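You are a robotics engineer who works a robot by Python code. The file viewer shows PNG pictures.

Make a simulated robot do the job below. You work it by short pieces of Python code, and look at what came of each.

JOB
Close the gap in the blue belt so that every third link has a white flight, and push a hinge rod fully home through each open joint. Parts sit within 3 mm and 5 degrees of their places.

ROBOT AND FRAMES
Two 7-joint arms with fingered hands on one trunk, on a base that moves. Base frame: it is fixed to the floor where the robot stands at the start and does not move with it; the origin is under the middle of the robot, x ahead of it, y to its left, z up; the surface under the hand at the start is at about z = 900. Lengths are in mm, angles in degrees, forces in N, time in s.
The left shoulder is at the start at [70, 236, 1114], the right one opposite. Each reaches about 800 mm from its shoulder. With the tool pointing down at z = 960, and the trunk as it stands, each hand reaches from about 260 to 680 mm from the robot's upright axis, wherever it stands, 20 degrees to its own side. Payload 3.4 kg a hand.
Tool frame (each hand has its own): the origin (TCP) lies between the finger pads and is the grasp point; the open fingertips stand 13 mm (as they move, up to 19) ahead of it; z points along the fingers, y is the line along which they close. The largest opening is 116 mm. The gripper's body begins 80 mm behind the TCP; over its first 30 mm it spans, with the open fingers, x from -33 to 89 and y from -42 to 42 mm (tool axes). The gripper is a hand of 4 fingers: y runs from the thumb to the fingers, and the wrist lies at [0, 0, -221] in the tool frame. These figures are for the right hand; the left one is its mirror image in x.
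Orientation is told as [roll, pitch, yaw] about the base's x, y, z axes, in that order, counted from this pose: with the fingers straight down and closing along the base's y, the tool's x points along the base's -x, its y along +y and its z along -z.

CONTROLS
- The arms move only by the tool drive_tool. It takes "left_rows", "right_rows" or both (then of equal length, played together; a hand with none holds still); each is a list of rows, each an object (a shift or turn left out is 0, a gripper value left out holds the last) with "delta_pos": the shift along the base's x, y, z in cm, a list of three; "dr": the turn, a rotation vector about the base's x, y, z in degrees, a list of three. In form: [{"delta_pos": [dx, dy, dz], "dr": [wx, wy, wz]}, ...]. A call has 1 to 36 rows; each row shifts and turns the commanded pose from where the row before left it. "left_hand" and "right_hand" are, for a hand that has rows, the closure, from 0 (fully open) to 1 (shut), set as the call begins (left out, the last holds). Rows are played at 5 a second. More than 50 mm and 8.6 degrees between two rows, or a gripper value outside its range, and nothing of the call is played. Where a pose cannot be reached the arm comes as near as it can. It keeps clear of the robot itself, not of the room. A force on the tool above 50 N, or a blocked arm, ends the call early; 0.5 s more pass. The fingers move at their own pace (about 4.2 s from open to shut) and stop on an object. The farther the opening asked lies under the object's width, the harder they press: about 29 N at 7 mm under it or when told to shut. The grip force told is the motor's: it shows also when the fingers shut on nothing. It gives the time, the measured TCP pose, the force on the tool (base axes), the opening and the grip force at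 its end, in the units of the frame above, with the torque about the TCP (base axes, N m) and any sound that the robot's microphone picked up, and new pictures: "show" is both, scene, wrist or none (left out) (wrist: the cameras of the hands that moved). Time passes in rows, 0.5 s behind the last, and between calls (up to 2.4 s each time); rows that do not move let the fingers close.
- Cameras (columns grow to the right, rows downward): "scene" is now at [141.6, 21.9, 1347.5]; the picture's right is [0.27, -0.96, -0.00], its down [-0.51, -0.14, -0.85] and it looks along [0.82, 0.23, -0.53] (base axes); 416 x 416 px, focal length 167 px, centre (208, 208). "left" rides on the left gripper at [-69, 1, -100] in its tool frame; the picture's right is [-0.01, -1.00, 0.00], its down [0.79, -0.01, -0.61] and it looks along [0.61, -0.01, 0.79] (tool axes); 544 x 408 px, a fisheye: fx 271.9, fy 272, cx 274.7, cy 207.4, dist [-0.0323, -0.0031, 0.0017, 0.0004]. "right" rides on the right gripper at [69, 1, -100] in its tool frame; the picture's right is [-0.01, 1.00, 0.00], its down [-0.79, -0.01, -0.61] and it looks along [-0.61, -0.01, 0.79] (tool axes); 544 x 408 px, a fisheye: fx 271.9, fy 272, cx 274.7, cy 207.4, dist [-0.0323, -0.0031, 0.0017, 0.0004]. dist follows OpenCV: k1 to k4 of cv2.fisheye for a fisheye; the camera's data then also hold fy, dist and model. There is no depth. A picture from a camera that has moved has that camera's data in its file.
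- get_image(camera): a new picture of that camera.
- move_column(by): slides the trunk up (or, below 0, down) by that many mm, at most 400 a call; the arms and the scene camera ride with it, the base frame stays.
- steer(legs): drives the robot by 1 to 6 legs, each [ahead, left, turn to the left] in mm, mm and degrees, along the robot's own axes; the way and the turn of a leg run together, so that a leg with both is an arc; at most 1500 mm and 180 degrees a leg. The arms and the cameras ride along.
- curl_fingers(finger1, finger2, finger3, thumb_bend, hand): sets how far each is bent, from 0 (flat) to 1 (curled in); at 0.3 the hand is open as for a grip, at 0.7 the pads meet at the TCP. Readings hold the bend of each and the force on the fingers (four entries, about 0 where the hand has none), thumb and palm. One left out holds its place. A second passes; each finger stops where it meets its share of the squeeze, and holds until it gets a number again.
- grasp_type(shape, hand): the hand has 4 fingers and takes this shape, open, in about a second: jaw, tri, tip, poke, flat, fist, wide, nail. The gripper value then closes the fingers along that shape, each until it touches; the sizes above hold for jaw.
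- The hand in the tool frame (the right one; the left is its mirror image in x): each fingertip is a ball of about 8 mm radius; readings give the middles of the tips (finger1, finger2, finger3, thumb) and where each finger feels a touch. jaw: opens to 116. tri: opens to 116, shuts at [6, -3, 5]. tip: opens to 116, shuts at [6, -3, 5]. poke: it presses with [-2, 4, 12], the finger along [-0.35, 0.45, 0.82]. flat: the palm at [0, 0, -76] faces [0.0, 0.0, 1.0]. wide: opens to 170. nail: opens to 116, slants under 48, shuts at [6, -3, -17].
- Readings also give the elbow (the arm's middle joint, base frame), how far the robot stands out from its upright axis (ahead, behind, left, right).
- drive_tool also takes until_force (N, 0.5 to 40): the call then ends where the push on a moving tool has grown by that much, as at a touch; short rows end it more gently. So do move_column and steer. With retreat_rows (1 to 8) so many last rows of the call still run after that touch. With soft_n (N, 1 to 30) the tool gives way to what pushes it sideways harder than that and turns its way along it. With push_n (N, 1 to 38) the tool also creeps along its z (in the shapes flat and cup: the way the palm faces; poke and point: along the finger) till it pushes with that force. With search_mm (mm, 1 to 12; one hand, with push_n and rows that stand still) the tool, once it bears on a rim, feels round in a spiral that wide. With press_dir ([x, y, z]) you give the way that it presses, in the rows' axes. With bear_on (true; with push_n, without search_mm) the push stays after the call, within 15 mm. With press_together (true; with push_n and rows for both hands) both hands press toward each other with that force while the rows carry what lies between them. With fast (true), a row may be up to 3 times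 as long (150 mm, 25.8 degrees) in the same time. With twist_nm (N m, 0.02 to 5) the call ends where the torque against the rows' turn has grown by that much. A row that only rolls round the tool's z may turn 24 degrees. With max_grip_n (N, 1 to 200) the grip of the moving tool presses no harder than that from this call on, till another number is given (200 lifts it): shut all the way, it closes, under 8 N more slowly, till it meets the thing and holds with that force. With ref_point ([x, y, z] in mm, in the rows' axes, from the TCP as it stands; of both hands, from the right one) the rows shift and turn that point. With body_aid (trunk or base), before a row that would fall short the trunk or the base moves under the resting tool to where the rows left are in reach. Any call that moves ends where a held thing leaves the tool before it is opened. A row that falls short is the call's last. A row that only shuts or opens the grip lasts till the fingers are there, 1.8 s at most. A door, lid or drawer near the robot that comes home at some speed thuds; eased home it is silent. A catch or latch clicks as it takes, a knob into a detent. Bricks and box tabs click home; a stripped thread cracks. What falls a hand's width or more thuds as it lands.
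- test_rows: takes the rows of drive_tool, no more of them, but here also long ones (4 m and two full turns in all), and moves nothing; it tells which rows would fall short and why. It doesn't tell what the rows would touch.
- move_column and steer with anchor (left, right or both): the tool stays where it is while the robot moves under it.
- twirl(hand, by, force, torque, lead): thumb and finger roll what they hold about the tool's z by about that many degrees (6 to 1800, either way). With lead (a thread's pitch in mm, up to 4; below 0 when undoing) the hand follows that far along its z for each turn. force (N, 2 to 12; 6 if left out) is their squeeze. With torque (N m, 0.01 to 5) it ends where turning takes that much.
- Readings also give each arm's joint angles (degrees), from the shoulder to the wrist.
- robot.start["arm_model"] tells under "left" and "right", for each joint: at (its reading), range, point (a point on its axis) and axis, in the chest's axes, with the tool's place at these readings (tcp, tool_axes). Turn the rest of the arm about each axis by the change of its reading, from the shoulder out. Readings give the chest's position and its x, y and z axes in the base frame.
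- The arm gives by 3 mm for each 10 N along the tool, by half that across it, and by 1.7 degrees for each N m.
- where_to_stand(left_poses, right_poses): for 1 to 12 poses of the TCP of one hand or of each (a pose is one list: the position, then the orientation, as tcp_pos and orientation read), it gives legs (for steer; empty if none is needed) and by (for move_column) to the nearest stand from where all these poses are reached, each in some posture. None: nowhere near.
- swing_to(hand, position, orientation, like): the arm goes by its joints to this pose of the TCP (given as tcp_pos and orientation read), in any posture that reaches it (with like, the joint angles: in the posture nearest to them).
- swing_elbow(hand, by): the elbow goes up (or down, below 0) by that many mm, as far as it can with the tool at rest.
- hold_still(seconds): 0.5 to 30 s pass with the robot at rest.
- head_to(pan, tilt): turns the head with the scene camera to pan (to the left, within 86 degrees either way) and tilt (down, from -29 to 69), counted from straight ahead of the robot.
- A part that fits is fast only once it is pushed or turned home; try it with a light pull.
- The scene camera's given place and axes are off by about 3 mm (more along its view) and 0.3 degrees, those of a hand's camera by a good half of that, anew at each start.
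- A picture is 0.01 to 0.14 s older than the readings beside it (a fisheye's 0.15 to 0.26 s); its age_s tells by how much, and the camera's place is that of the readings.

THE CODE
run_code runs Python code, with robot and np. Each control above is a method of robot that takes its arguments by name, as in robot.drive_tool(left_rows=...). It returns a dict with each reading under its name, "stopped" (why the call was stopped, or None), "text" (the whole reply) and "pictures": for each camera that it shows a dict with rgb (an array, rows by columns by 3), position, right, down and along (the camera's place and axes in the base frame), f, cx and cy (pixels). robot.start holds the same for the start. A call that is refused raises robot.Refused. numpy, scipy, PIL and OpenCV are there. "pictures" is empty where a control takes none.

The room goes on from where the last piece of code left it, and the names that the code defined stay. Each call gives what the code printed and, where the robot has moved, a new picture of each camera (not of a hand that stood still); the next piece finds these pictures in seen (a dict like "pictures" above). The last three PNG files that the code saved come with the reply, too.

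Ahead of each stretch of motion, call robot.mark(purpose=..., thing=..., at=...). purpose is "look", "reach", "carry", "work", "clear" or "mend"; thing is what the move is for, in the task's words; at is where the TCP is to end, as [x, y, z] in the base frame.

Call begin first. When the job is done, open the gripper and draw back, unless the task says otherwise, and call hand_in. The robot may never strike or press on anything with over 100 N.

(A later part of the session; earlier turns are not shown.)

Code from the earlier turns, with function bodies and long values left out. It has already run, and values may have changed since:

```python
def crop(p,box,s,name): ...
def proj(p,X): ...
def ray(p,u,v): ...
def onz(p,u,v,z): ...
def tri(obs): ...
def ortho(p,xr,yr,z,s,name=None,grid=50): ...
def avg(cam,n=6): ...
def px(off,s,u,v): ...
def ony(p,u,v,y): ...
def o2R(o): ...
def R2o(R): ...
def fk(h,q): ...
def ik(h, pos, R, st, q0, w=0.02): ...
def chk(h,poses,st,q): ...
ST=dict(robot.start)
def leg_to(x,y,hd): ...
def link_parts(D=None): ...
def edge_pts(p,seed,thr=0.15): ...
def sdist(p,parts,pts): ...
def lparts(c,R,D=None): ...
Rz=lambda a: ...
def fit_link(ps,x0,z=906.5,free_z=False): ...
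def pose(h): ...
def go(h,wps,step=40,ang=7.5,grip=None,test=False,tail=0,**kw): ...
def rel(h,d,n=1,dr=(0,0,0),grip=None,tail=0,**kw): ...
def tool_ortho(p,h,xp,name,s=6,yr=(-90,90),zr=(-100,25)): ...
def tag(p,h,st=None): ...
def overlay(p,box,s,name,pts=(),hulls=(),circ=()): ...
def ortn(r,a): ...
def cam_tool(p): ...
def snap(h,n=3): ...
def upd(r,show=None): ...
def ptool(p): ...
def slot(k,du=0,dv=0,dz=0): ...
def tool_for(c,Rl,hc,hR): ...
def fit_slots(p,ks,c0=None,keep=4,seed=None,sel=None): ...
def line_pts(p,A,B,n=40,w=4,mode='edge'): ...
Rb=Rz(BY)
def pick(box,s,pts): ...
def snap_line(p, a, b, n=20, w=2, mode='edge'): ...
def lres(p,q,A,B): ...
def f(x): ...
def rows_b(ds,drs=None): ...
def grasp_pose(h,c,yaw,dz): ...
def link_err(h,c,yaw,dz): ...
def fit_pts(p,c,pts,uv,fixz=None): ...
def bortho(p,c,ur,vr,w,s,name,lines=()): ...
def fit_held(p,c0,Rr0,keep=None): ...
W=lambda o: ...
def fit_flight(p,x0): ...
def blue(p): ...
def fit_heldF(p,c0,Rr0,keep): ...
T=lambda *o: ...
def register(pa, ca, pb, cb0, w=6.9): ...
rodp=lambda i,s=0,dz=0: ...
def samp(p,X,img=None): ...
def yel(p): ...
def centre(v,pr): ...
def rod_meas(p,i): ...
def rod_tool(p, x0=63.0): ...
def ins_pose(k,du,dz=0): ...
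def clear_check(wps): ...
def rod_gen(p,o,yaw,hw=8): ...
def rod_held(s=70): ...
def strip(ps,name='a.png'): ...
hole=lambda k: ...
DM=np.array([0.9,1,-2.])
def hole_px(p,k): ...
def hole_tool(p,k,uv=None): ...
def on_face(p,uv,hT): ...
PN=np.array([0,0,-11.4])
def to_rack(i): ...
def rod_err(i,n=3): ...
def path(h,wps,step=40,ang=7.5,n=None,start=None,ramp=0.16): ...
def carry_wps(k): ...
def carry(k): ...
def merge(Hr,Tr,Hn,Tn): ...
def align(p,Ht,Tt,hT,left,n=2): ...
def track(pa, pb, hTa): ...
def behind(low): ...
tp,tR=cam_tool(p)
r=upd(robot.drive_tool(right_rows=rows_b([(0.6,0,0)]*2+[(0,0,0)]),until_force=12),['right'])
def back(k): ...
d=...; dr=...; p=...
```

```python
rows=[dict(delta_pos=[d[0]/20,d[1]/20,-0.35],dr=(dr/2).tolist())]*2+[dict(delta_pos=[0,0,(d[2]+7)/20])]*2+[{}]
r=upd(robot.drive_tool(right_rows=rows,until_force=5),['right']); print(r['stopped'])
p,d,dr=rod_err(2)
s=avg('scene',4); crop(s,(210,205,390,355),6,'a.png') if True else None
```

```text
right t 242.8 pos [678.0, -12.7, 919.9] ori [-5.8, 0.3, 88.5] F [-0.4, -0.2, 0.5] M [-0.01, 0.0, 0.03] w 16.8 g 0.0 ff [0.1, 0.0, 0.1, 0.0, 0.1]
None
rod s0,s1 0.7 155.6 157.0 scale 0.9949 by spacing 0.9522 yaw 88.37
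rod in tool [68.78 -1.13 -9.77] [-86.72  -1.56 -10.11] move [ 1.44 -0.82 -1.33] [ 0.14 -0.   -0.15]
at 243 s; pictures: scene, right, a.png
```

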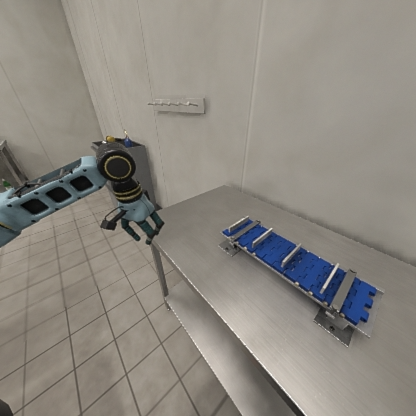

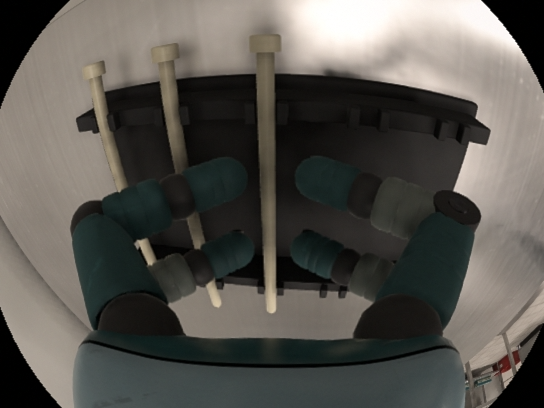

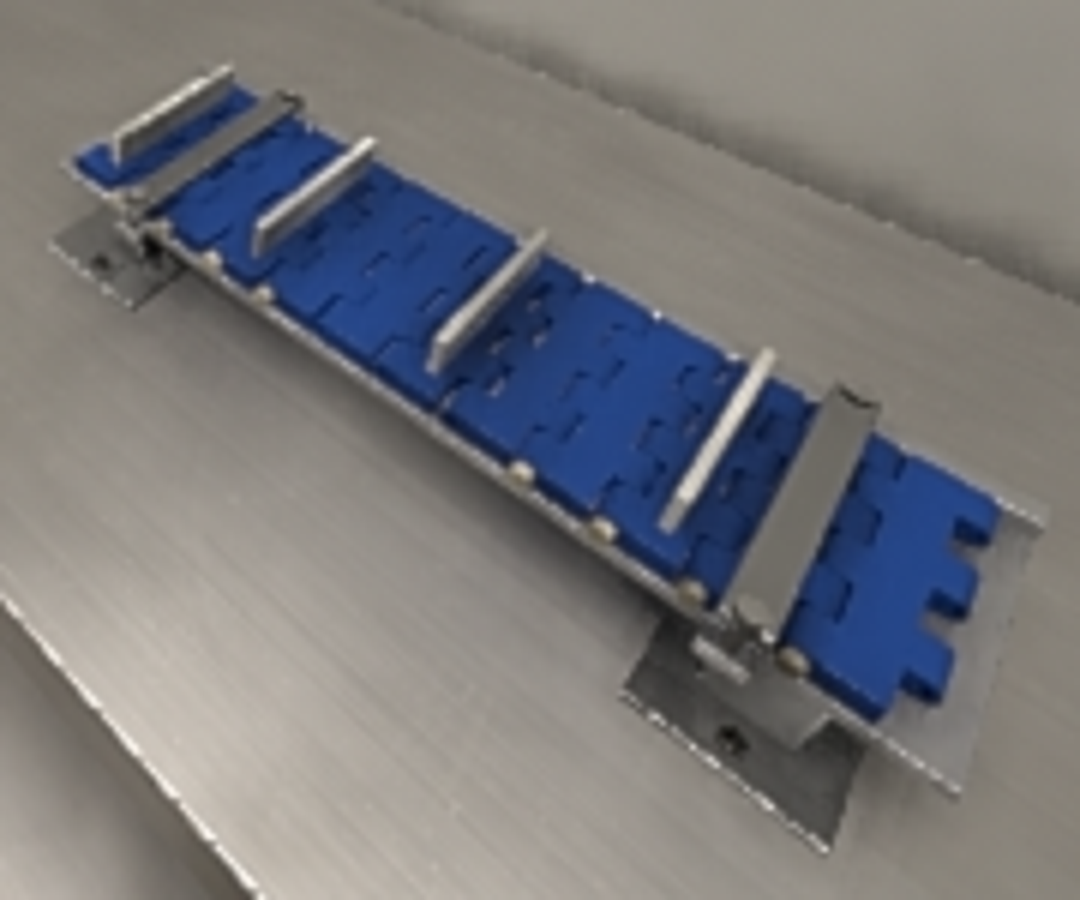

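```python
r=rel('right',[1.2,0,-2.3],n=1,tail=1,until_force=5)
p,d,dr=rod_err(2,2)
```

```text
right t 243.5 pos [679.4, -14.2, 917.7] ori [-5.8, 0.3, 88.5] F [0.2, 0.6, -0.3] M [0.01, -0.03, 0.03] w 16.8 g 0.1 ff [0.1, 0.0, 0.0, 0.1, 0.0]
rod s0,s1 -10.5 156.8 156.9 scale 0.9289 by spacing 0.9555 yaw 88.27
rod in tool [ 80.58  -0.41 -18.72] [-74.92  -0.61 -19.2 ] move [ -0.63 -12.55   7.58] [ 0.18 -0.01 -0.06]
at 244 s; pictures: scene
```

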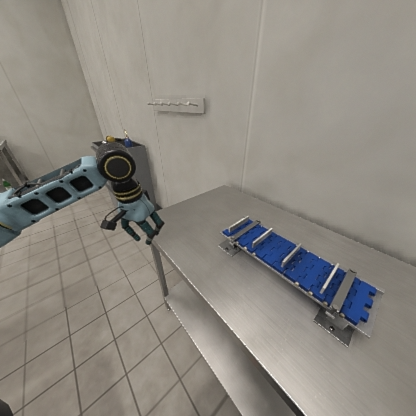

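```python
p,d,dr=rod_err(2,4); tp,tR=cam_tool(p)
overlay(p,(180,20,360,330),3,'a.png',[proj(p,tp+tR@np.array([x,0,-12.5])) for x in (68.5,30,0,-30,-87)],[])
```

```text
rod s0,s1 -10.5 158.2 156.9 scale 0.9289 by spacing 0.9555 yaw 88.27
rod in tool [ 80.58  -0.41 -18.72] [-74.92  -0.61 -19.2 ] move [ -0.63 -12.55   7.58] [ 0.18 -0.01 -0.06]
at 244 s; pictures: a.png
```

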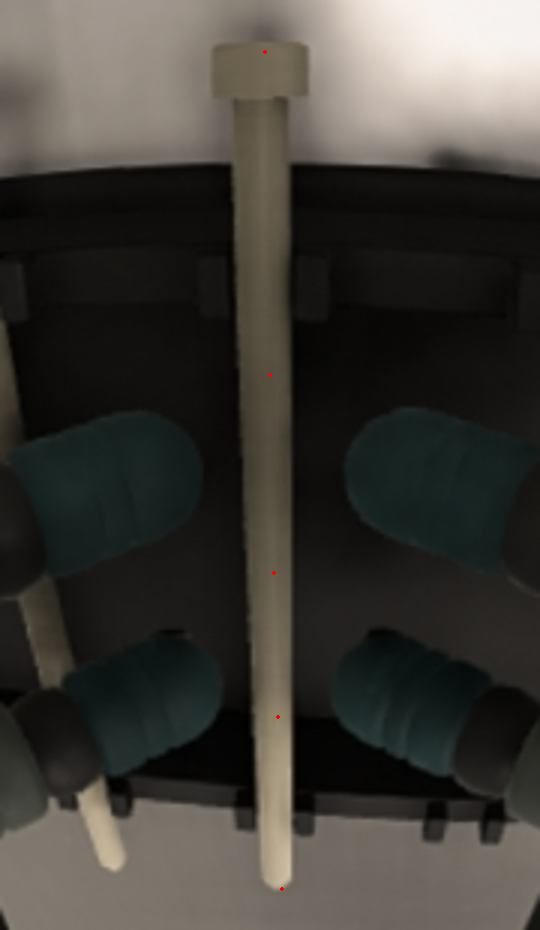

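```python
r=rel('right',[0,0,0],n=9,grip=1.0,max_grip_n=12)
if min(np.array(ST['right_finger forces'])[[0,1,2,4]])>4:
    robot.mark(purpose='carry',thing='hinge rod',at=(hole(3)+Rb@[-98,0,-12.5]).round().tolist())
    r=rel('right',[0,0,5],n=2,tail=2); p2,Hr,Tr=rod_held(69)
```

```text
right t 246.3 pos [679.2, -13.2, 918.8] ori [-5.8, 0.3, 88.5] F [1.0, 0.7, 2.2] M [0.0, 0.04, -0.01] w 0.4 g 12.9 ff [7.3, 8.6, 11.2, 0.1, 8.9]
   left_mean force : [0.21, 0.17, 0.12]
   right_mean force : [0.28, -0.21, 1.96]
   right_touch : [[18.1, 2.5, -10.5], [-19.0, 2.7, -11.1], [-18.1, -1.9, -12.1], [18.5, -1.6, -11.1]]
right t 247.2 pos [679.1, -14.1, 921.3] ori [-5.8, 0.3, 88.5] F [1.0, 0.2, 0.1] M [0.0, -0.02, 0.03] w 0.4 g 12.2 ff [8.0, 9.6, 10.0, 0.0, 7.7]
   left_mean force : [-0.13, 0.09, 0.18]
   right_mean force : [-0.08, -0.5, -0.22]
   right_touch : [[18.7, 3.2, -9.4], [-19.2, 3.4, -9.4], [-19.0, -1.9, -11.3], [18.1, -2.3, -11.3]]
rod in tool [ 71.11   0.39 -12.52] [-84.39   0.6  -12.93] world z 934.8
at 247 s; pictures: scene, right
```

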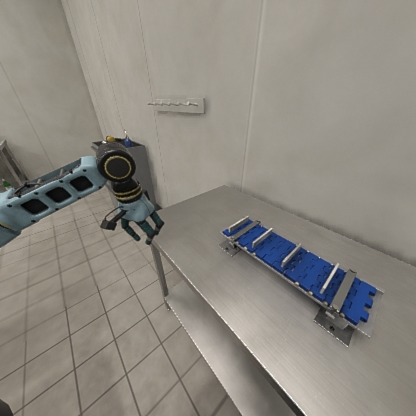

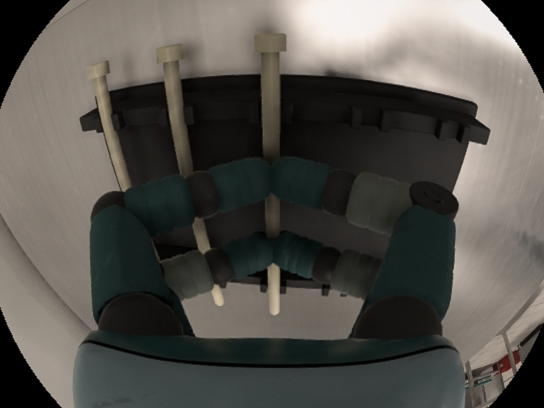

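```python
TIP=Tr.copy(); k=3
if carry(k):
    p,Hn,Tn=rod_held(70); Ht,Tt=merge(Hr,Tr,Hn,Tn); hT=hole_tool(p,k); pa,hTa=p,hT
    tp,tR=cam_tool(p); print('err',Rb.T@tR@(hT-Tt))
    overlay(p,(195,275,395,345),7,'a.png',[proj(p,tp+tR@hT),proj(p,tp+tR@Tt)],[])
```

```text
right t 253.2 pos [467.3, 546.1, 944.3] ori [0.0, -0.1, 3.9] F [0.2, 0.3, 0.3] M [0.0, 0.02, -0.01] w 0.4 g 11.8 ff [8.3, 9.2, 8.9, 0.0, 9.3]
   right_touch : [[18.5, 2.7, -9.9], [-17.6, 3.1, -10.0], [-19.3, -1.8, -11.3], [17.2, -1.7, -11.6]]
rod in tool [ 69.8    0.52 -12.13] [-8.570e+01  6.000e-02 -1.152e+01] world z 953.3
hole px [271.17 321.13] range 187.3 miss [-0.04  1.55 -0.12]
err [10.16949274 -1.61819286 -0.12234471]
at 253 s; pictures: scene, right, a.png
```

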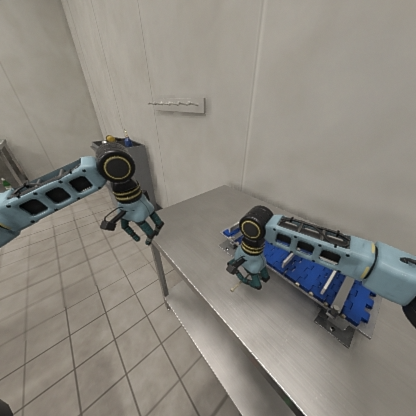

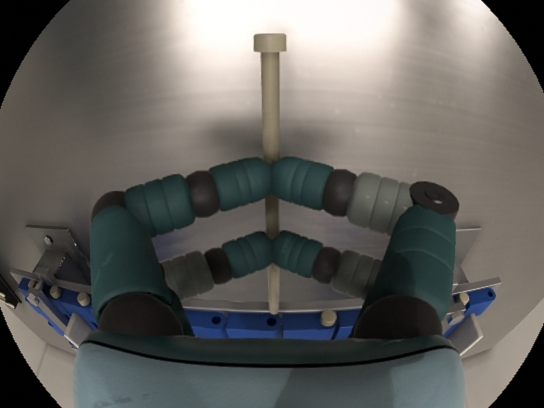

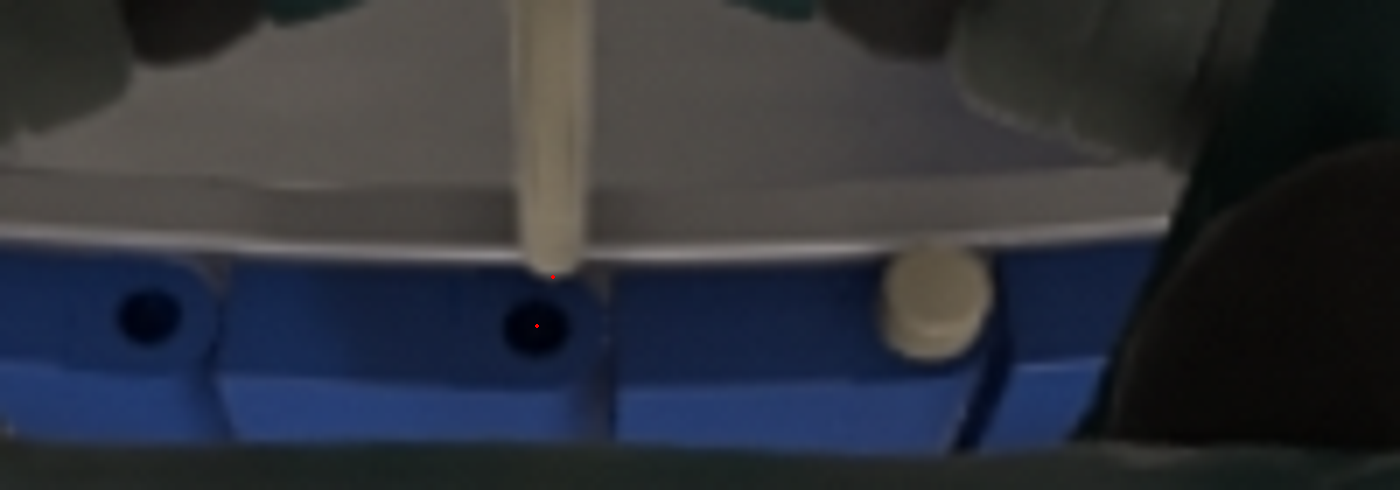

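```python
Ht=np.array([70.3,Hn[1],-12.2]); Tt=np.array([-85.2,Tn[1],-11.8])
align(p,Ht,Tt,hT,4)
p=snap('right',3); tp,tR=cam_tool(p); hT=hole_tool(p,k,track(pa,p,hTa)); err=Rb.T@tR@(hT-Tt); print(err)
overlay(p,(225,280,325,340),8,'a.png',[proj(p,tp+tR@hT),proj(p,tp+tR@Tt)],[])
```

```text
right t 254.1 pos [473.3, 545.1, 945.8] ori [0.0, -0.1, 3.9] F [0.3, -0.6, 0.3] M [-0.02, -0.01, 0.01] w 0.4 g 11.7 ff [8.5, 8.9, 9.4, 0.0, 9.9]
   right_touch : [[17.8, 3.2, -9.1], [-18.8, 3.0, -10.1], [-19.1, -1.3, -10.6], [16.5, -2.3, -11.2]]
hole px [273.26 316.99] range 183.4 miss [-0.69  0.56 -1.24]
[ 4.58691124 -0.17367957  0.04217415]
at 254 s; pictures: scene, right, a.png
```

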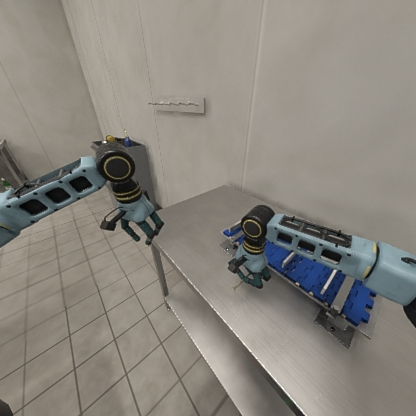

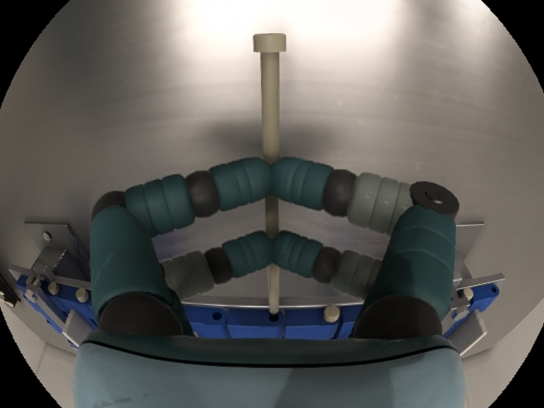

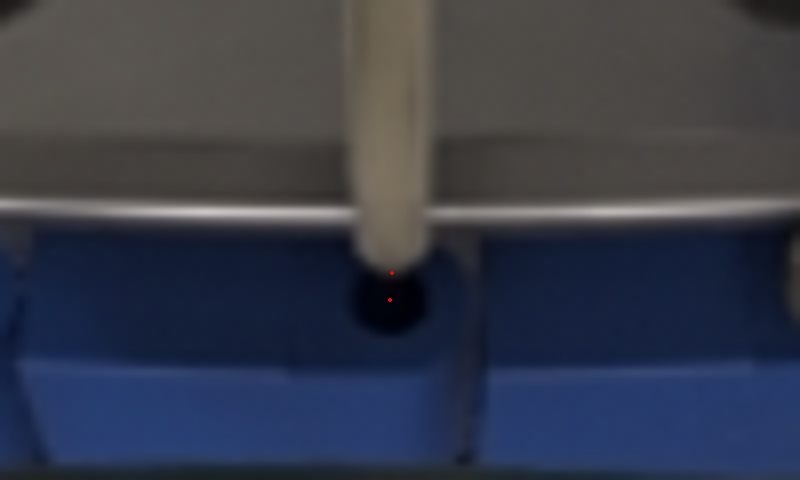

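```python
def feed(err,Tt):
    p0,Rr=pose('right'); tot=err[0]+(-Tt[0])-37.5
    robot.mark(purpose='work',thing='hinge rod',at=(p0+Rb@[tot,0,0]).round().tolist())
    r=upd(robot.drive_tool(right_rows=rows_b([(1.3,err[1],err[2]+0.3)]+[(2.1,0,0)]*7),until_force=3.5),['right']); print(r['stopped'])
    F=Rb.T@np.array(r['right_force']); M=Rb.T@np.array(r['right_moment'])
    if r['stopped'] or F[0]<-2.5 or abs(M).max()>0.25: return False
    dz=np.clip(-M[1]*3.5,-.7,.7); dv=np.clip(M[2]*3.5,-.7,.7); s=(tot-16)/10
    r=upd(robot.drive_tool(right_rows=rows_b([(s,dv,dz)]+[(s,0,0)]*9),until_force=7),['right']); print(r['stopped'])
    return not r['stopped']
ok=feed(err,Tt); print(ok)
```

```text
right t 256.1 pos [487.0, 545.3, 945.7] ori [0.0, -0.4, 3.9] F [-1.0, -0.2, 1.2] M [-0.04, -0.08, -0.01] w 0.4 g 12.7 ff [8.0, 9.5, 10.3, 0.0, 9.2]
   right_touch : [[18.2, 3.1, -10.2], [-19.0, 2.7, -10.4], [-18.6, -1.7, -11.3], [18.0, -2.0, -11.1]]
None
right t 258.5 pos [522.6, 547.0, 945.6] ori [-0.1, -0.2, 3.5] F [0.3, 0.3, 0.7] M [-0.05, -0.07, -0.02] w 0.4 g 12.3 ff [8.3, 9.1, 10.6, 0.0, 9.9]
   right_touch : [[17.0, 3.4, -10.2], [-19.0, 2.3, -10.0], [-18.4, -1.3, -10.9], [18.2, -2.4, -11.1]]
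None
True
at 259 s; pictures: scene, right
```

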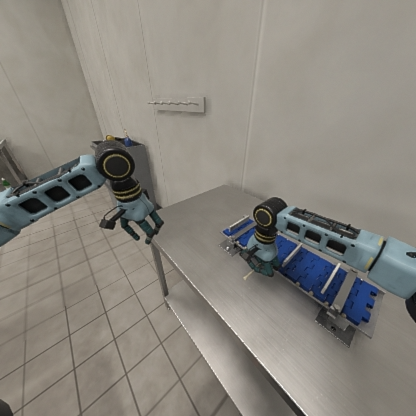

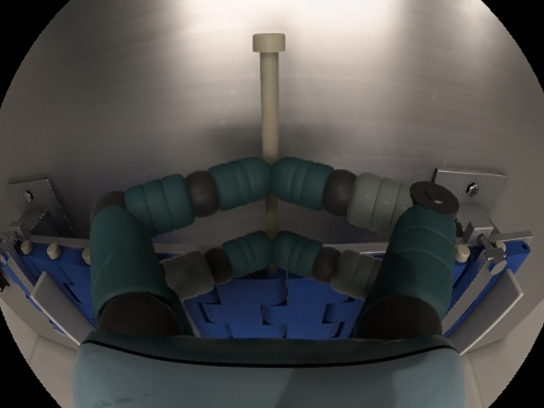

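```python
r=behind(3.5)
def headchk():
    p=snap('right',2); tp,tR=cam_tool(p); print(tp)
    overlay(p,(225,215,325,330),6,'a.png',[proj(p,tp+tR@np.array([x,0,z])) for x,z in [(-33.5,-15),(-33.5,-12),(-33.5,-18)]],[]); return p
p=headchk()
```

```text
right t 261.7 pos [419.3, 541.1, 943.5] ori [-0.1, -0.2, 3.5] F [-0.9, -0.4, 0.2] M [-0.02, -0.05, 0.0] w 16.2 g 0.0 ff [0.0, 0.1, 0.0, 0.0, 0.1]
None
[419.76538807 538.18993623 942.28766204]
at 262 s; pictures: scene, right, a.png
```

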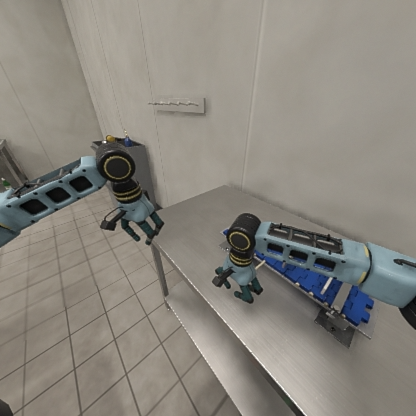

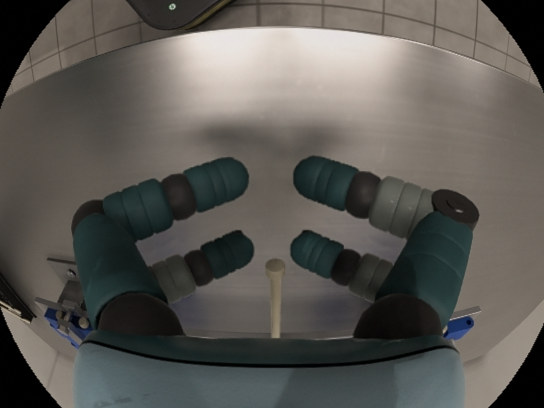

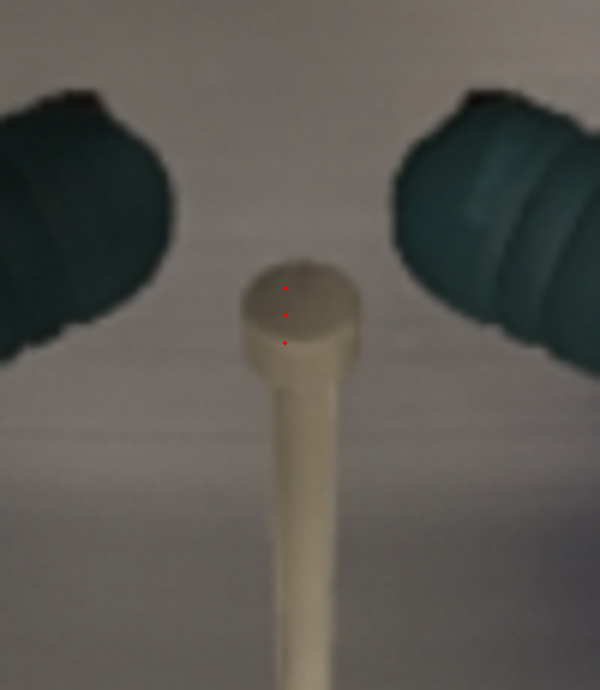

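```python
r=rel('right',Rb@[0,0.9,-0.3],n=3,grip=1.0)
p=headchk(); import shutil; shutil.copy('a.png','b.png')
def push1(k,dv=0,dz=0):
    p0,Rr=pose('right'); robot.mark(purpose='work',thing='hinge rod',at=(p0+Rb@[110,0,0]).round().tolist())
    r=upd(robot.drive_tool(right_rows=rows_b([(4,0,0)]+[(4.85,dv/19,dz/19)]*19),until_force=10),['right']); print(r['stopped'])
    p=snap('right',2); tp,tR=cam_tool(p); print(Rb.T@(tp-hole(k)),Rb.T@(p['tp']-hole(k)))
    overlay(p,(205,215,345,330),6,'a.png',[proj(p,hole(k))],[]); return r
r=push1(3,-0.5,0)
```

```text
right t 263.1 pos [419.4, 540.3, 943.4] ori [-0.1, -0.2, 3.5] F [1.0, 0.3, -0.3] M [-0.01, 0.02, -0.02] w 0.1 g 2.7 ff [0.0, 0.1, 0.0, 0.0, 0.0]
[421.46244452 538.66609711 941.65065046]
right t 267.6 pos [513.8, 548.7, 940.9] ori [-0.1, -0.1, 3.5] F [-1.1, -0.3, 0.6] M [-0.01, 0.0, 0.04] w 0.1 g 2.6 ff [0.0, 0.0, 0.0, 0.1, 0.0]
None
[-45.39185351  -2.22367515 -16.09292985] [-48.22334941  -0.08270777 -15.7       ]
at 268 s; pictures: scene, right, b.png, a.png
```

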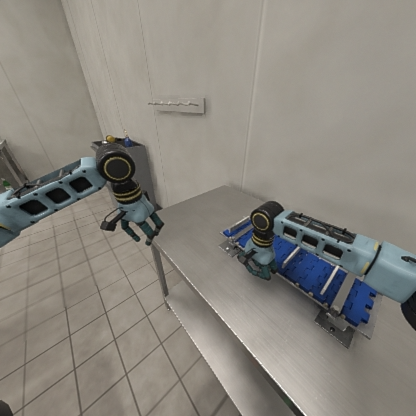

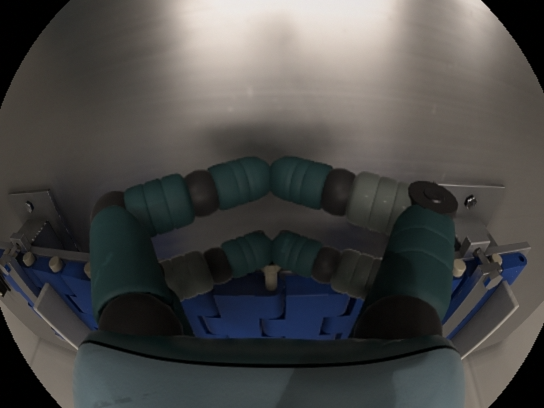

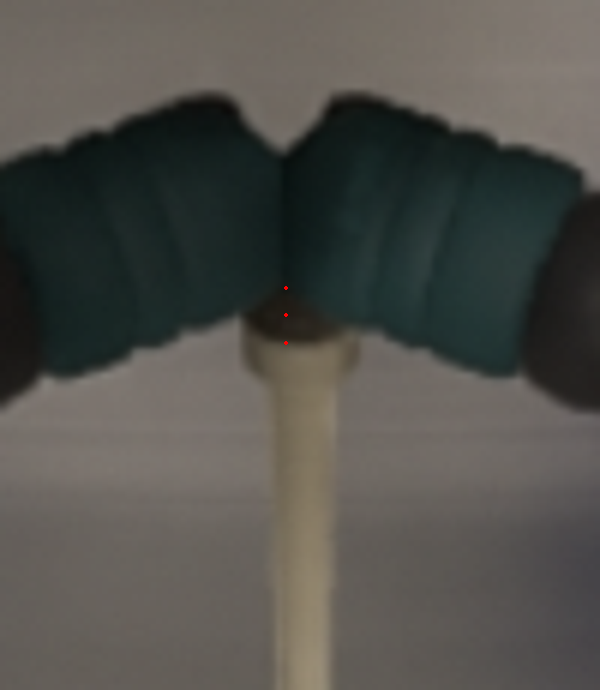

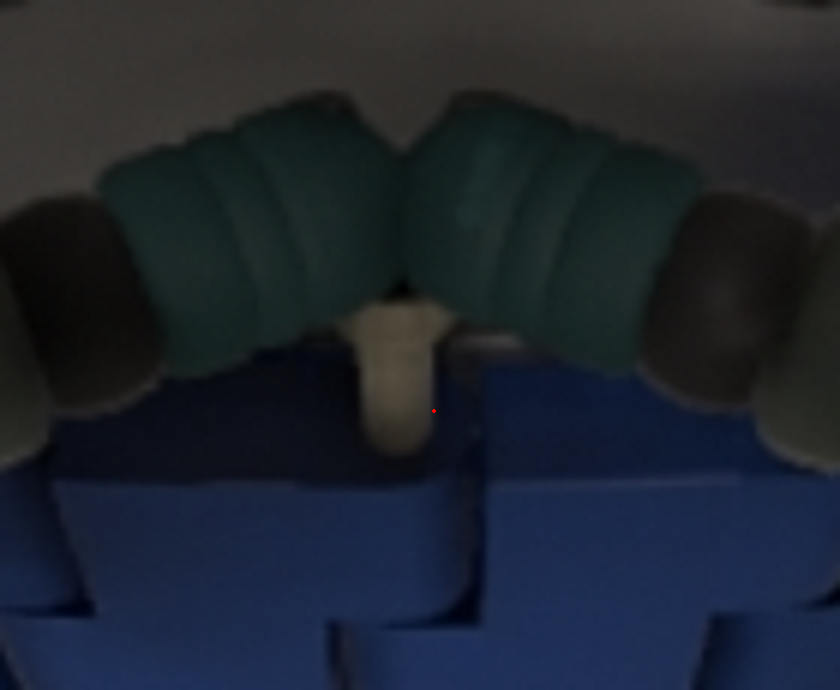

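```python
def push2(k,tot,dz=0):
    r=upd(robot.drive_tool(right_rows=rows_b([((tot-10)/4,0,dz/4)]*4+[(1,0,0)]*10+[(0,0,0)]*3),until_force=18),['right']); print(r['stopped']); print([l for l in r['text'].split('\n') if 'sound' in l or 'click' in l])
    p=snap('right',2); tp,tR=cam_tool(p); print(Rb.T@(tp-hole(k)),Rb.T@(p['tp']-hole(k)))
    overlay(p,(205,215,345,330),6,'a.png',[proj(p,hole(k))],[]); return r
r=push2(3,23.5,0.5)
```

```text
right t 271.2 pos [533.0, 550.1, 943.9] ori [-0.1, -0.4, 3.8] F [-16.7, -1.5, 1.1] M [0.02, -0.28, 0.02] w 0.1 g 2.7 ff [0.1, 9.3, 10.2, 0.1, 0.1]
   left_mean force : [-0.11, 0.32, 0.07]
   right_mean force : [-16.59, -1.53, 1.55]
   right_touch : [None, [-23.4, 4.1, -16.0], [-22.8, -3.4, -16.3], None]
None
[]
[-27.3175188   -0.85371319 -15.09543222] [-28.97332949   0.10895167 -12.7       ]
at 271 s; pictures: scene, right, a.png
```

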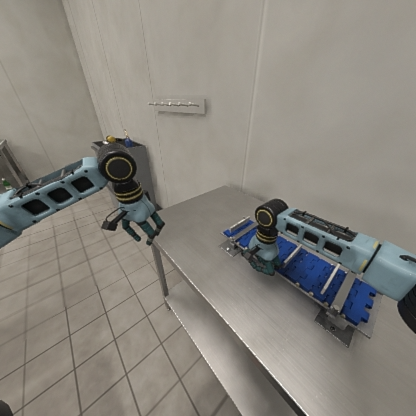

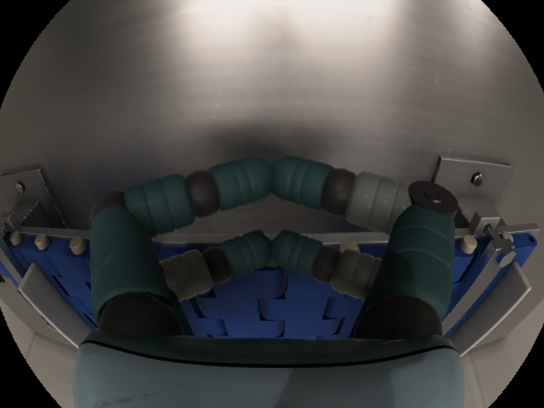

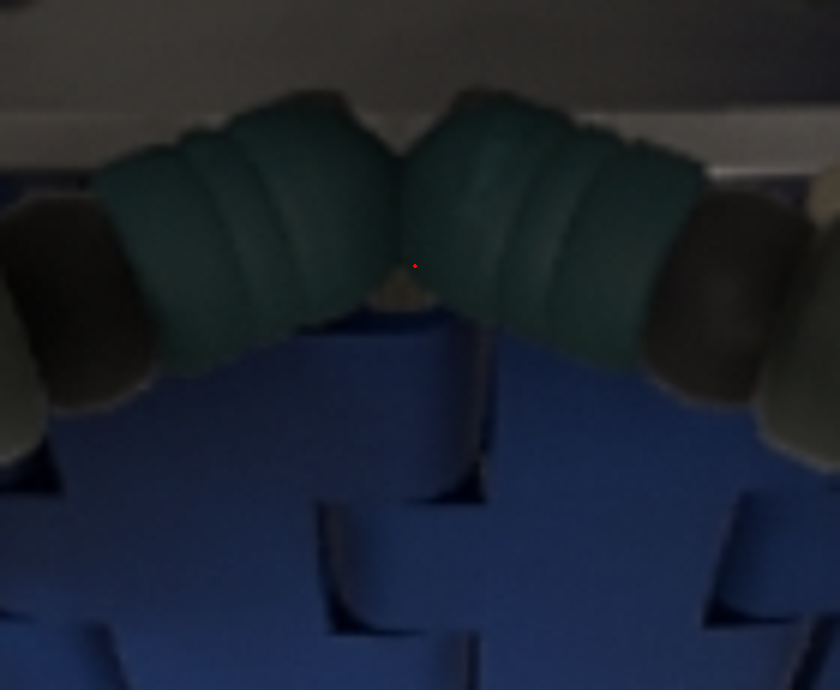

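```python
def back2():
    p0,Rr=pose('right'); robot.mark(purpose='clear',thing='hinge rod',at=(p0+Rb@[-22,-25,50]).round().tolist())
    return go('right',[(p0+Rb@[-14,0,3],Rr),(p0+Rb@[-22,-25,50],Rr)],step=20,grip=0.86,tail=0)
r=back2()
if not r['stopped'] and to_rack(3):
    p,d,dr=rod_err(3); tp,tR=cam_tool(p)
    overlay(p,(180,20,360,330),3,'a.png',[proj(p,tp+d+tR@(PN+[x,0,0])) for x in (68,30,0,-30,-87.5)],[])
```

```text
right t 272.7 pos [519.0, 523.9, 992.5] ori [-0.1, -0.2, 3.5] F [-0.2, -0.1, 0.1] M [-0.01, -0.03, -0.04] w 16.5 g 0.0 ff [0.0, 0.1, 0.1, 0.0, 0.0]
right t 277.2 pos [714.2, -15.3, 933.0] ori [-5.8, 0.1, 88.5] F [0.9, 0.7, -0.2] M [-0.03, 0.01, -0.02] w 16.5 g 0.1 ff [0.1, 0.0, 0.0, 0.0, 0.0]
rod s0,s1 -0.1 156.8 159.1 scale 0.9768 by spacing 0.9892 yaw 88.49
rod in tool [69.27  1.2   2.16] [-86.23   1.12   1.8 ] move [  0.17  -1.3  -13.45] [ 0.13 -0.   -0.02]
at 277 s; pictures: scene, right, left, a.png
```

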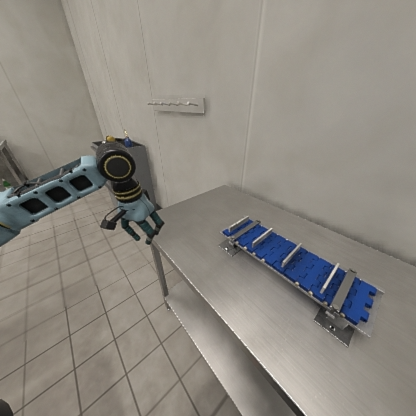

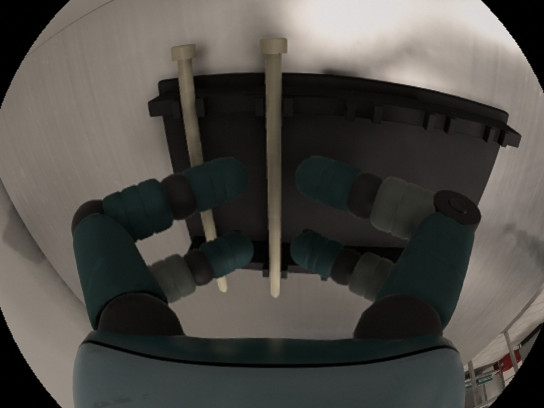

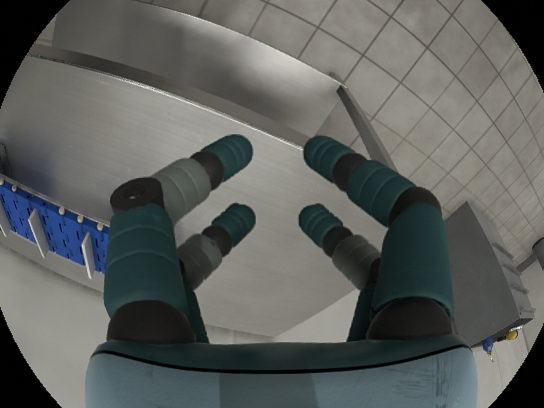

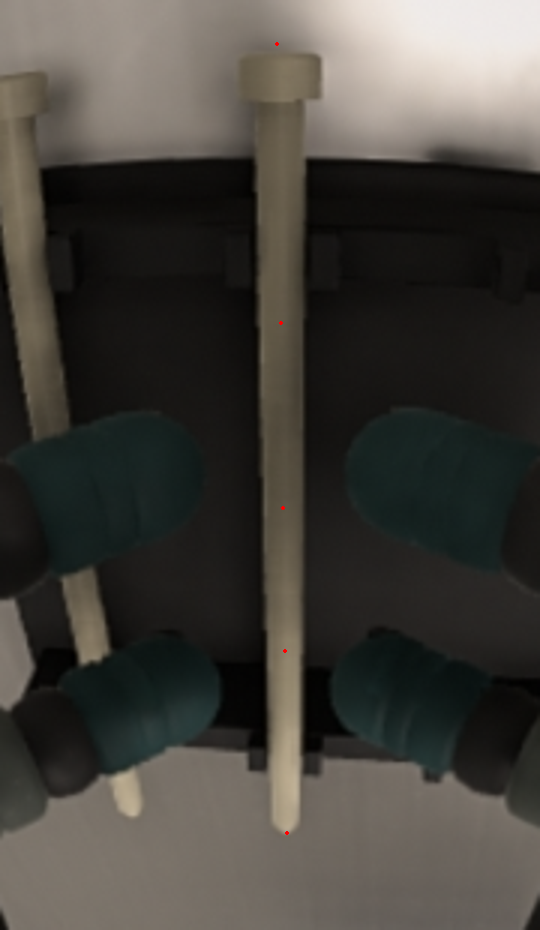

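```python
r=rel('right',[d[0],0,-15.5],n=4,tail=1,until_force=5); print(r['stopped'])
p,d,dr=rod_err(3); tp,tR=cam_tool(p)
overlay(p,(180,20,360,330),3,'a.png',[proj(p,tp+tR@np.array([x,0,-12.5])) for x in (68.5,30,0,-30,-87)],[])
```

```text
right t 278.4 pos [715.3, -14.1, 918.2] ori [-5.8, 0.1, 88.6] F [0.7, 0.5, -0.1] M [0.02, 0.02, 0.0] w 16.5 g 0.0 ff [0.0, 0.1, 0.1, 0.0, 0.1]
None
rod s0,s1 -1.3 156.6 154.0 scale 1.0013 by spacing 1.0022 yaw 88.22
rod in tool [ 70.14   0.3  -11.33] [-85.36  -0.35 -11.64] move [-0.08 -2.14  0.07] [ 0.14 -0.   -0.23]
at 278 s; pictures: scene, right, a.png
```

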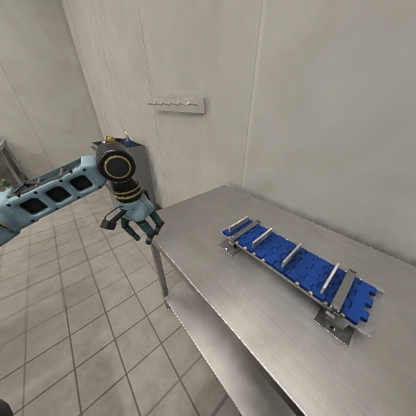

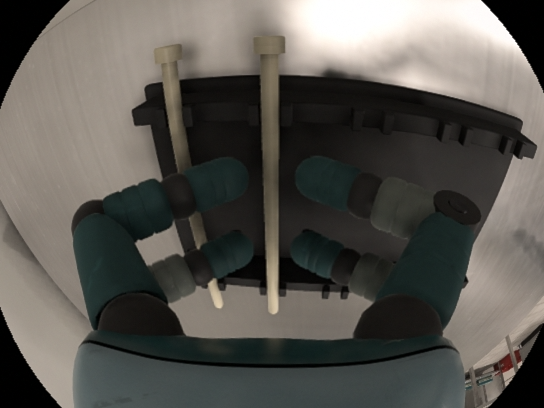

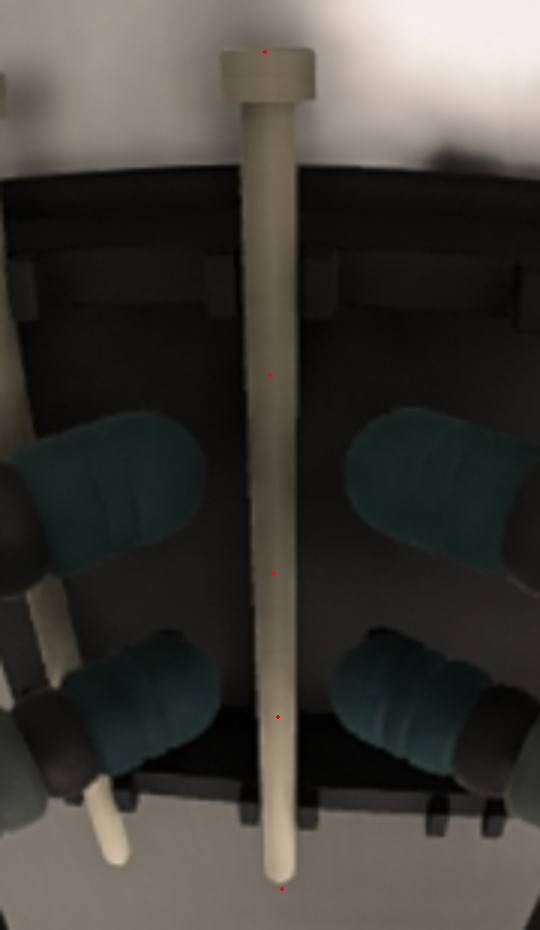

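```python
k=2
r=upd(robot.drive_tool(right_rows=[dict(delta_pos=[0,0,-0.1])]+[{}]*8,right_hand=1.0,max_grip_n=12),['right'])
if min(np.array(ST['right_finger forces'])[[0,1,2,4]])>4:
    robot.mark(purpose='carry',thing='hinge rod',at=(hole(k)+Rb@[-98,0,-12.5]).round().tolist())
    r=rel('right',[0,0,5],n=2,tail=2); p2,Hr,Tr=rod_held(69)
```

```text
right t 280.7 pos [714.2, -14.8, 918.5] ori [-5.8, 0.1, 88.5] F [-0.7, -0.5, 3.8] M [-0.03, 0.02, 0.01] w 0.0 g 12.1 ff [6.5, 7.6, 7.7, 0.1, 7.4]
   left_mean force : [-0.06, 0.11, 0.01]
   right_mean force : [0.58, -0.29, 2.42]
   right_touch : [[20.1, 3.0, -11.0], [-18.3, 2.0, -10.7], [-19.1, -3.4, -10.9], [18.2, -3.0, -11.8]]
right t 281.6 pos [714.2, -15.3, 921.4] ori [-5.7, 0.1, 88.6] F [0.3, 0.4, 0.9] M [-0.01, -0.02, -0.04] w 0.0 g 12.0 ff [7.0, 8.3, 7.8, 0.0, 8.6]
   left_mean force : [-0.35, -0.14, -0.01]
   right_mean force : [-0.15, 0.1, 0.18]
   right_touch : [[19.4, 2.9, -10.7], [-17.0, 1.6, -11.8], [-19.8, -2.2, -10.7], [17.6, -2.4, -11.1]]
rod in tool [ 70.2    0.34 -13.49] [-85.3    0.1  -13.73] world z 932.9
at 282 s; pictures: scene, right
```

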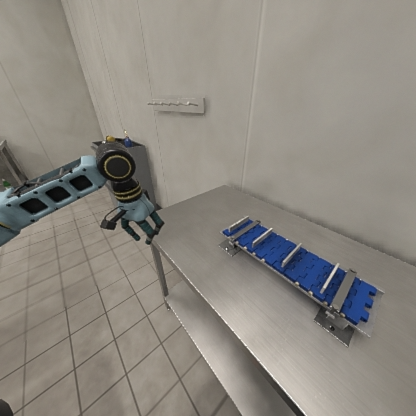

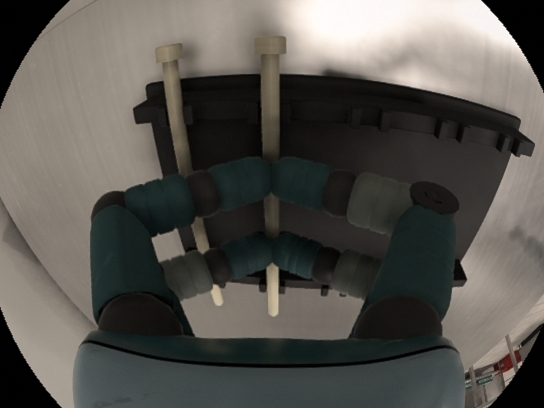

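```python
TIP=Tr+[-0.7,0,1.0]
if carry(k):
    p,Hn,Tn=rod_held(70); Ht=np.array([0.5*(Hr[0]+Hn[0]),Hn[1],0.3*Hr[2]+0.7*Hn[2]]); Tt=np.array([0.5*(Tr[0]+Tn[0]),Tn[1],0.3*Tr[2]+0.7*Tn[2]]); hT=hole_tool(p,k); pa,hTa=p,hT
    tp,tR=cam_tool(p); print('err',Rb.T@tR@(hT-Tt),Ht,Tt)
    overlay(p,(195,275,395,345),7,'a.png',[proj(p,tp+tR@hT),proj(p,tp+tR@Tt)],[])
```

```text
right t 287.7 pos [469.2, 507.8, 945.8] ori [-0.2, 0.1, 3.8] F [-0.4, 0.7, -0.4] M [-0.01, -0.04, 0.02] w 0.0 g 12.1 ff [7.7, 8.1, 7.6, 0.1, 9.0]
   right_touch : [[18.9, 3.2, -11.7], [-16.4, 1.6, -10.9], [-19.1, -3.1, -11.0], [17.2, -3.5, -11.6]]
rod in tool [ 68.99   0.44 -12.37] [-8.651e+01 -8.000e-02 -1.258e+01] world z 956.9
hole px [269.65 321.14] range 188.8 miss [-0.57  1.85 -1.13]
err [ 9.9908157  -2.53336255 -1.18500421] [ 69.59602588   0.43545759 -12.7049827 ] [-8.59037857e+01 -7.93167751e-02 -1.29259015e+01]
at 288 s; pictures: scene, right, a.png
```

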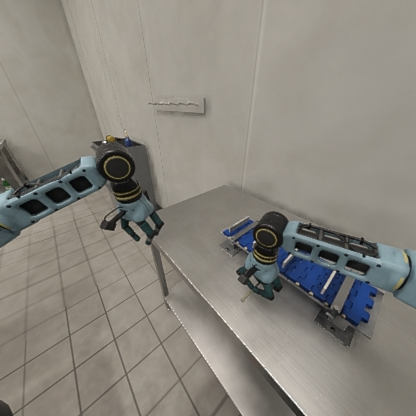

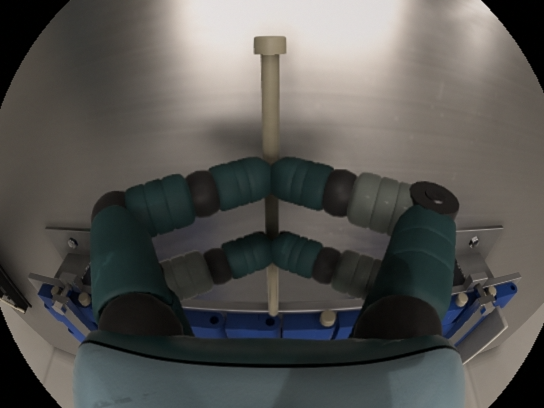

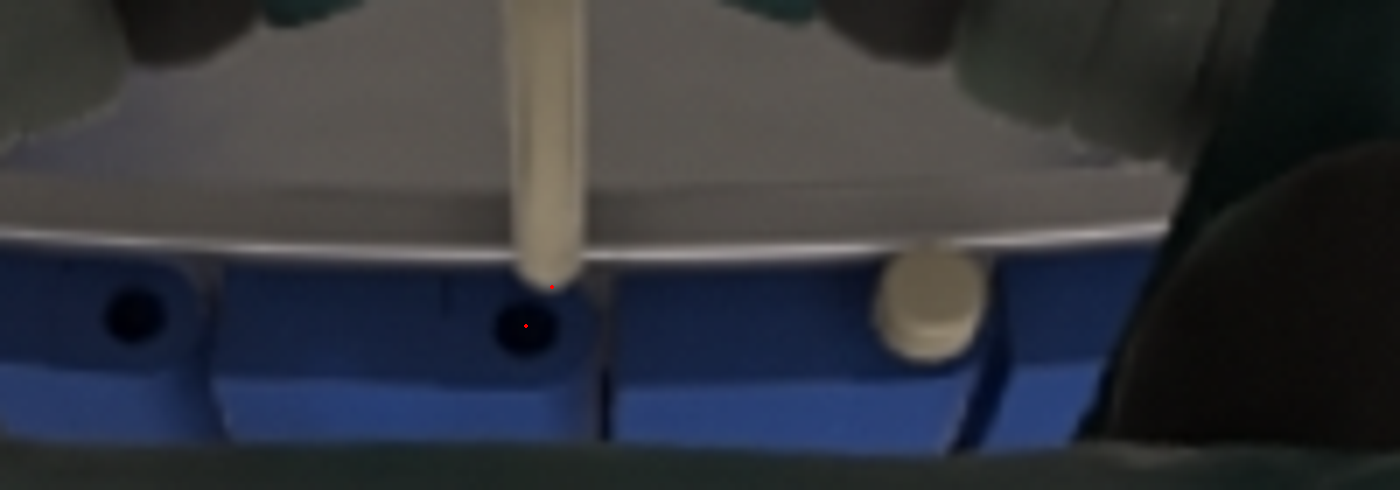

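```python
align(p,Ht,Tt,hT,4)
p=snap('right',3); tp,tR=cam_tool(p); hT=hole_tool(p,k,track(pa,p,hTa)); err=Rb.T@tR@(hT-Tt); print(err)
overlay(p,(225,280,325,340),8,'a.png',[proj(p,tp+tR@hT),proj(p,tp+tR@Tt)],[])
```

```text
right t 288.4 pos [473.9, 506.7, 942.4] ori [-0.2, 0.2, 3.3] F [0.2, 0.0, -0.4] M [0.0, -0.01, 0.03] w 0.0 g 12.3 ff [7.7, 8.2, 7.5, 0.0, 9.2]
   right_touch : [[18.5, 2.7, -11.0], [-18.3, 2.0, -10.6], [-18.2, -3.0, -11.0], [17.0, -2.9, -10.9]]
hole px [273.32 320.18] range 182.8 miss [-0.17  1.95 -0.37]
[ 4.43655429 -0.03094079  1.0792232 ]
at 288 s; pictures: scene, right, a.png
```

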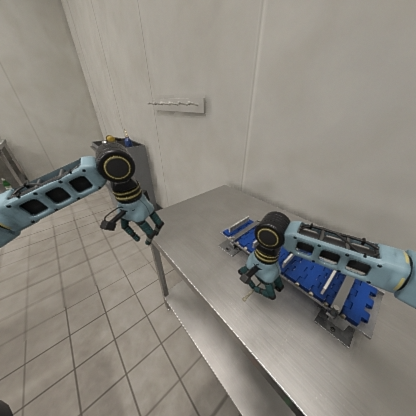

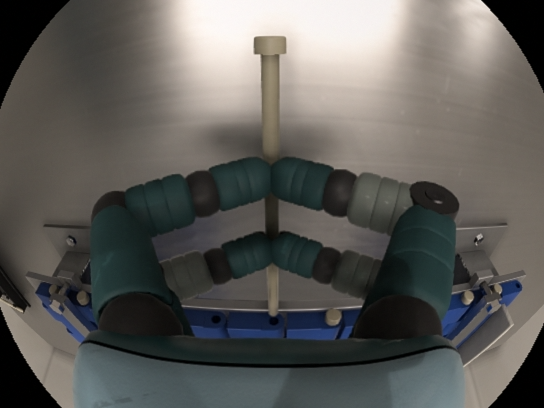

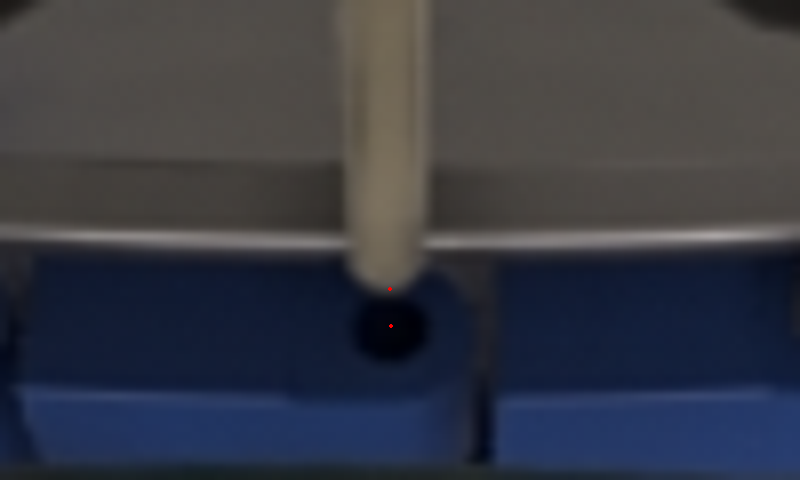

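```python
ok=feed(err+[0,0.3,0],Tt); print(ok)
```

```text
right t 290.4 pos [491.8, 506.6, 945.3] ori [-0.3, 0.1, 3.4] F [0.1, 0.0, 1.4] M [0.02, -0.09, -0.01] w 0.0 g 11.6 ff [8.6, 8.3, 8.3, 0.0, 9.4]
   right_touch : [[17.3, 3.1, -11.3], [-18.7, 2.0, -11.7], [-19.4, -2.5, -10.4], [18.0, -3.1, -11.5]]
None
right t 293.0 pos [527.4, 507.7, 946.1] ori [-0.2, -0.1, 3.8] F [-1.0, 1.8, 1.2] M [-0.05, -0.1, 0.12] w 0.0 g 12.5 ff [8.5, 9.9, 7.2, 0.0, 9.7]
   right_touch : [[17.6, 3.3, -11.1], [-20.4, 3.1, -11.2], [-18.1, -2.1, -10.5], [18.5, -3.1, -11.4]]
None
True
at 293 s; pictures: scene, right
```

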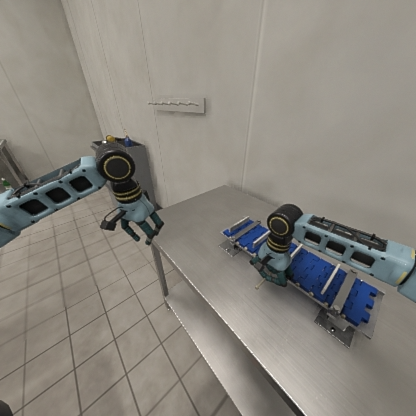

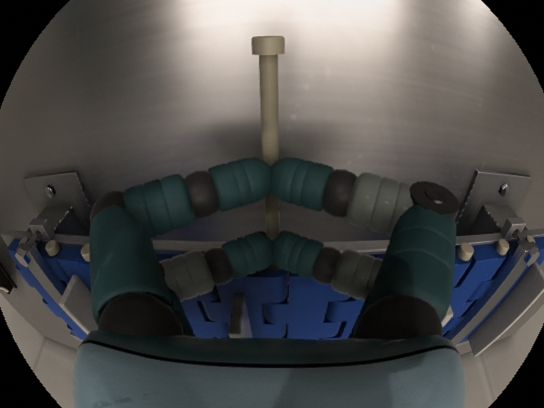

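```python
r=behind(3.0); p=headchk()
```

```text
right t 296.3 pos [425.3, 500.9, 942.6] ori [-0.3, -0.1, 3.4] F [0.3, 0.6, 0.0] M [-0.02, 0.0, 0.02] w 15.4 g 0.1 ff [0.0, 0.1, 0.0, 0.1, 0.0]
None
[426.76168323 499.50946517 939.56531604]
at 296 s; pictures: scene, right, a.png
```

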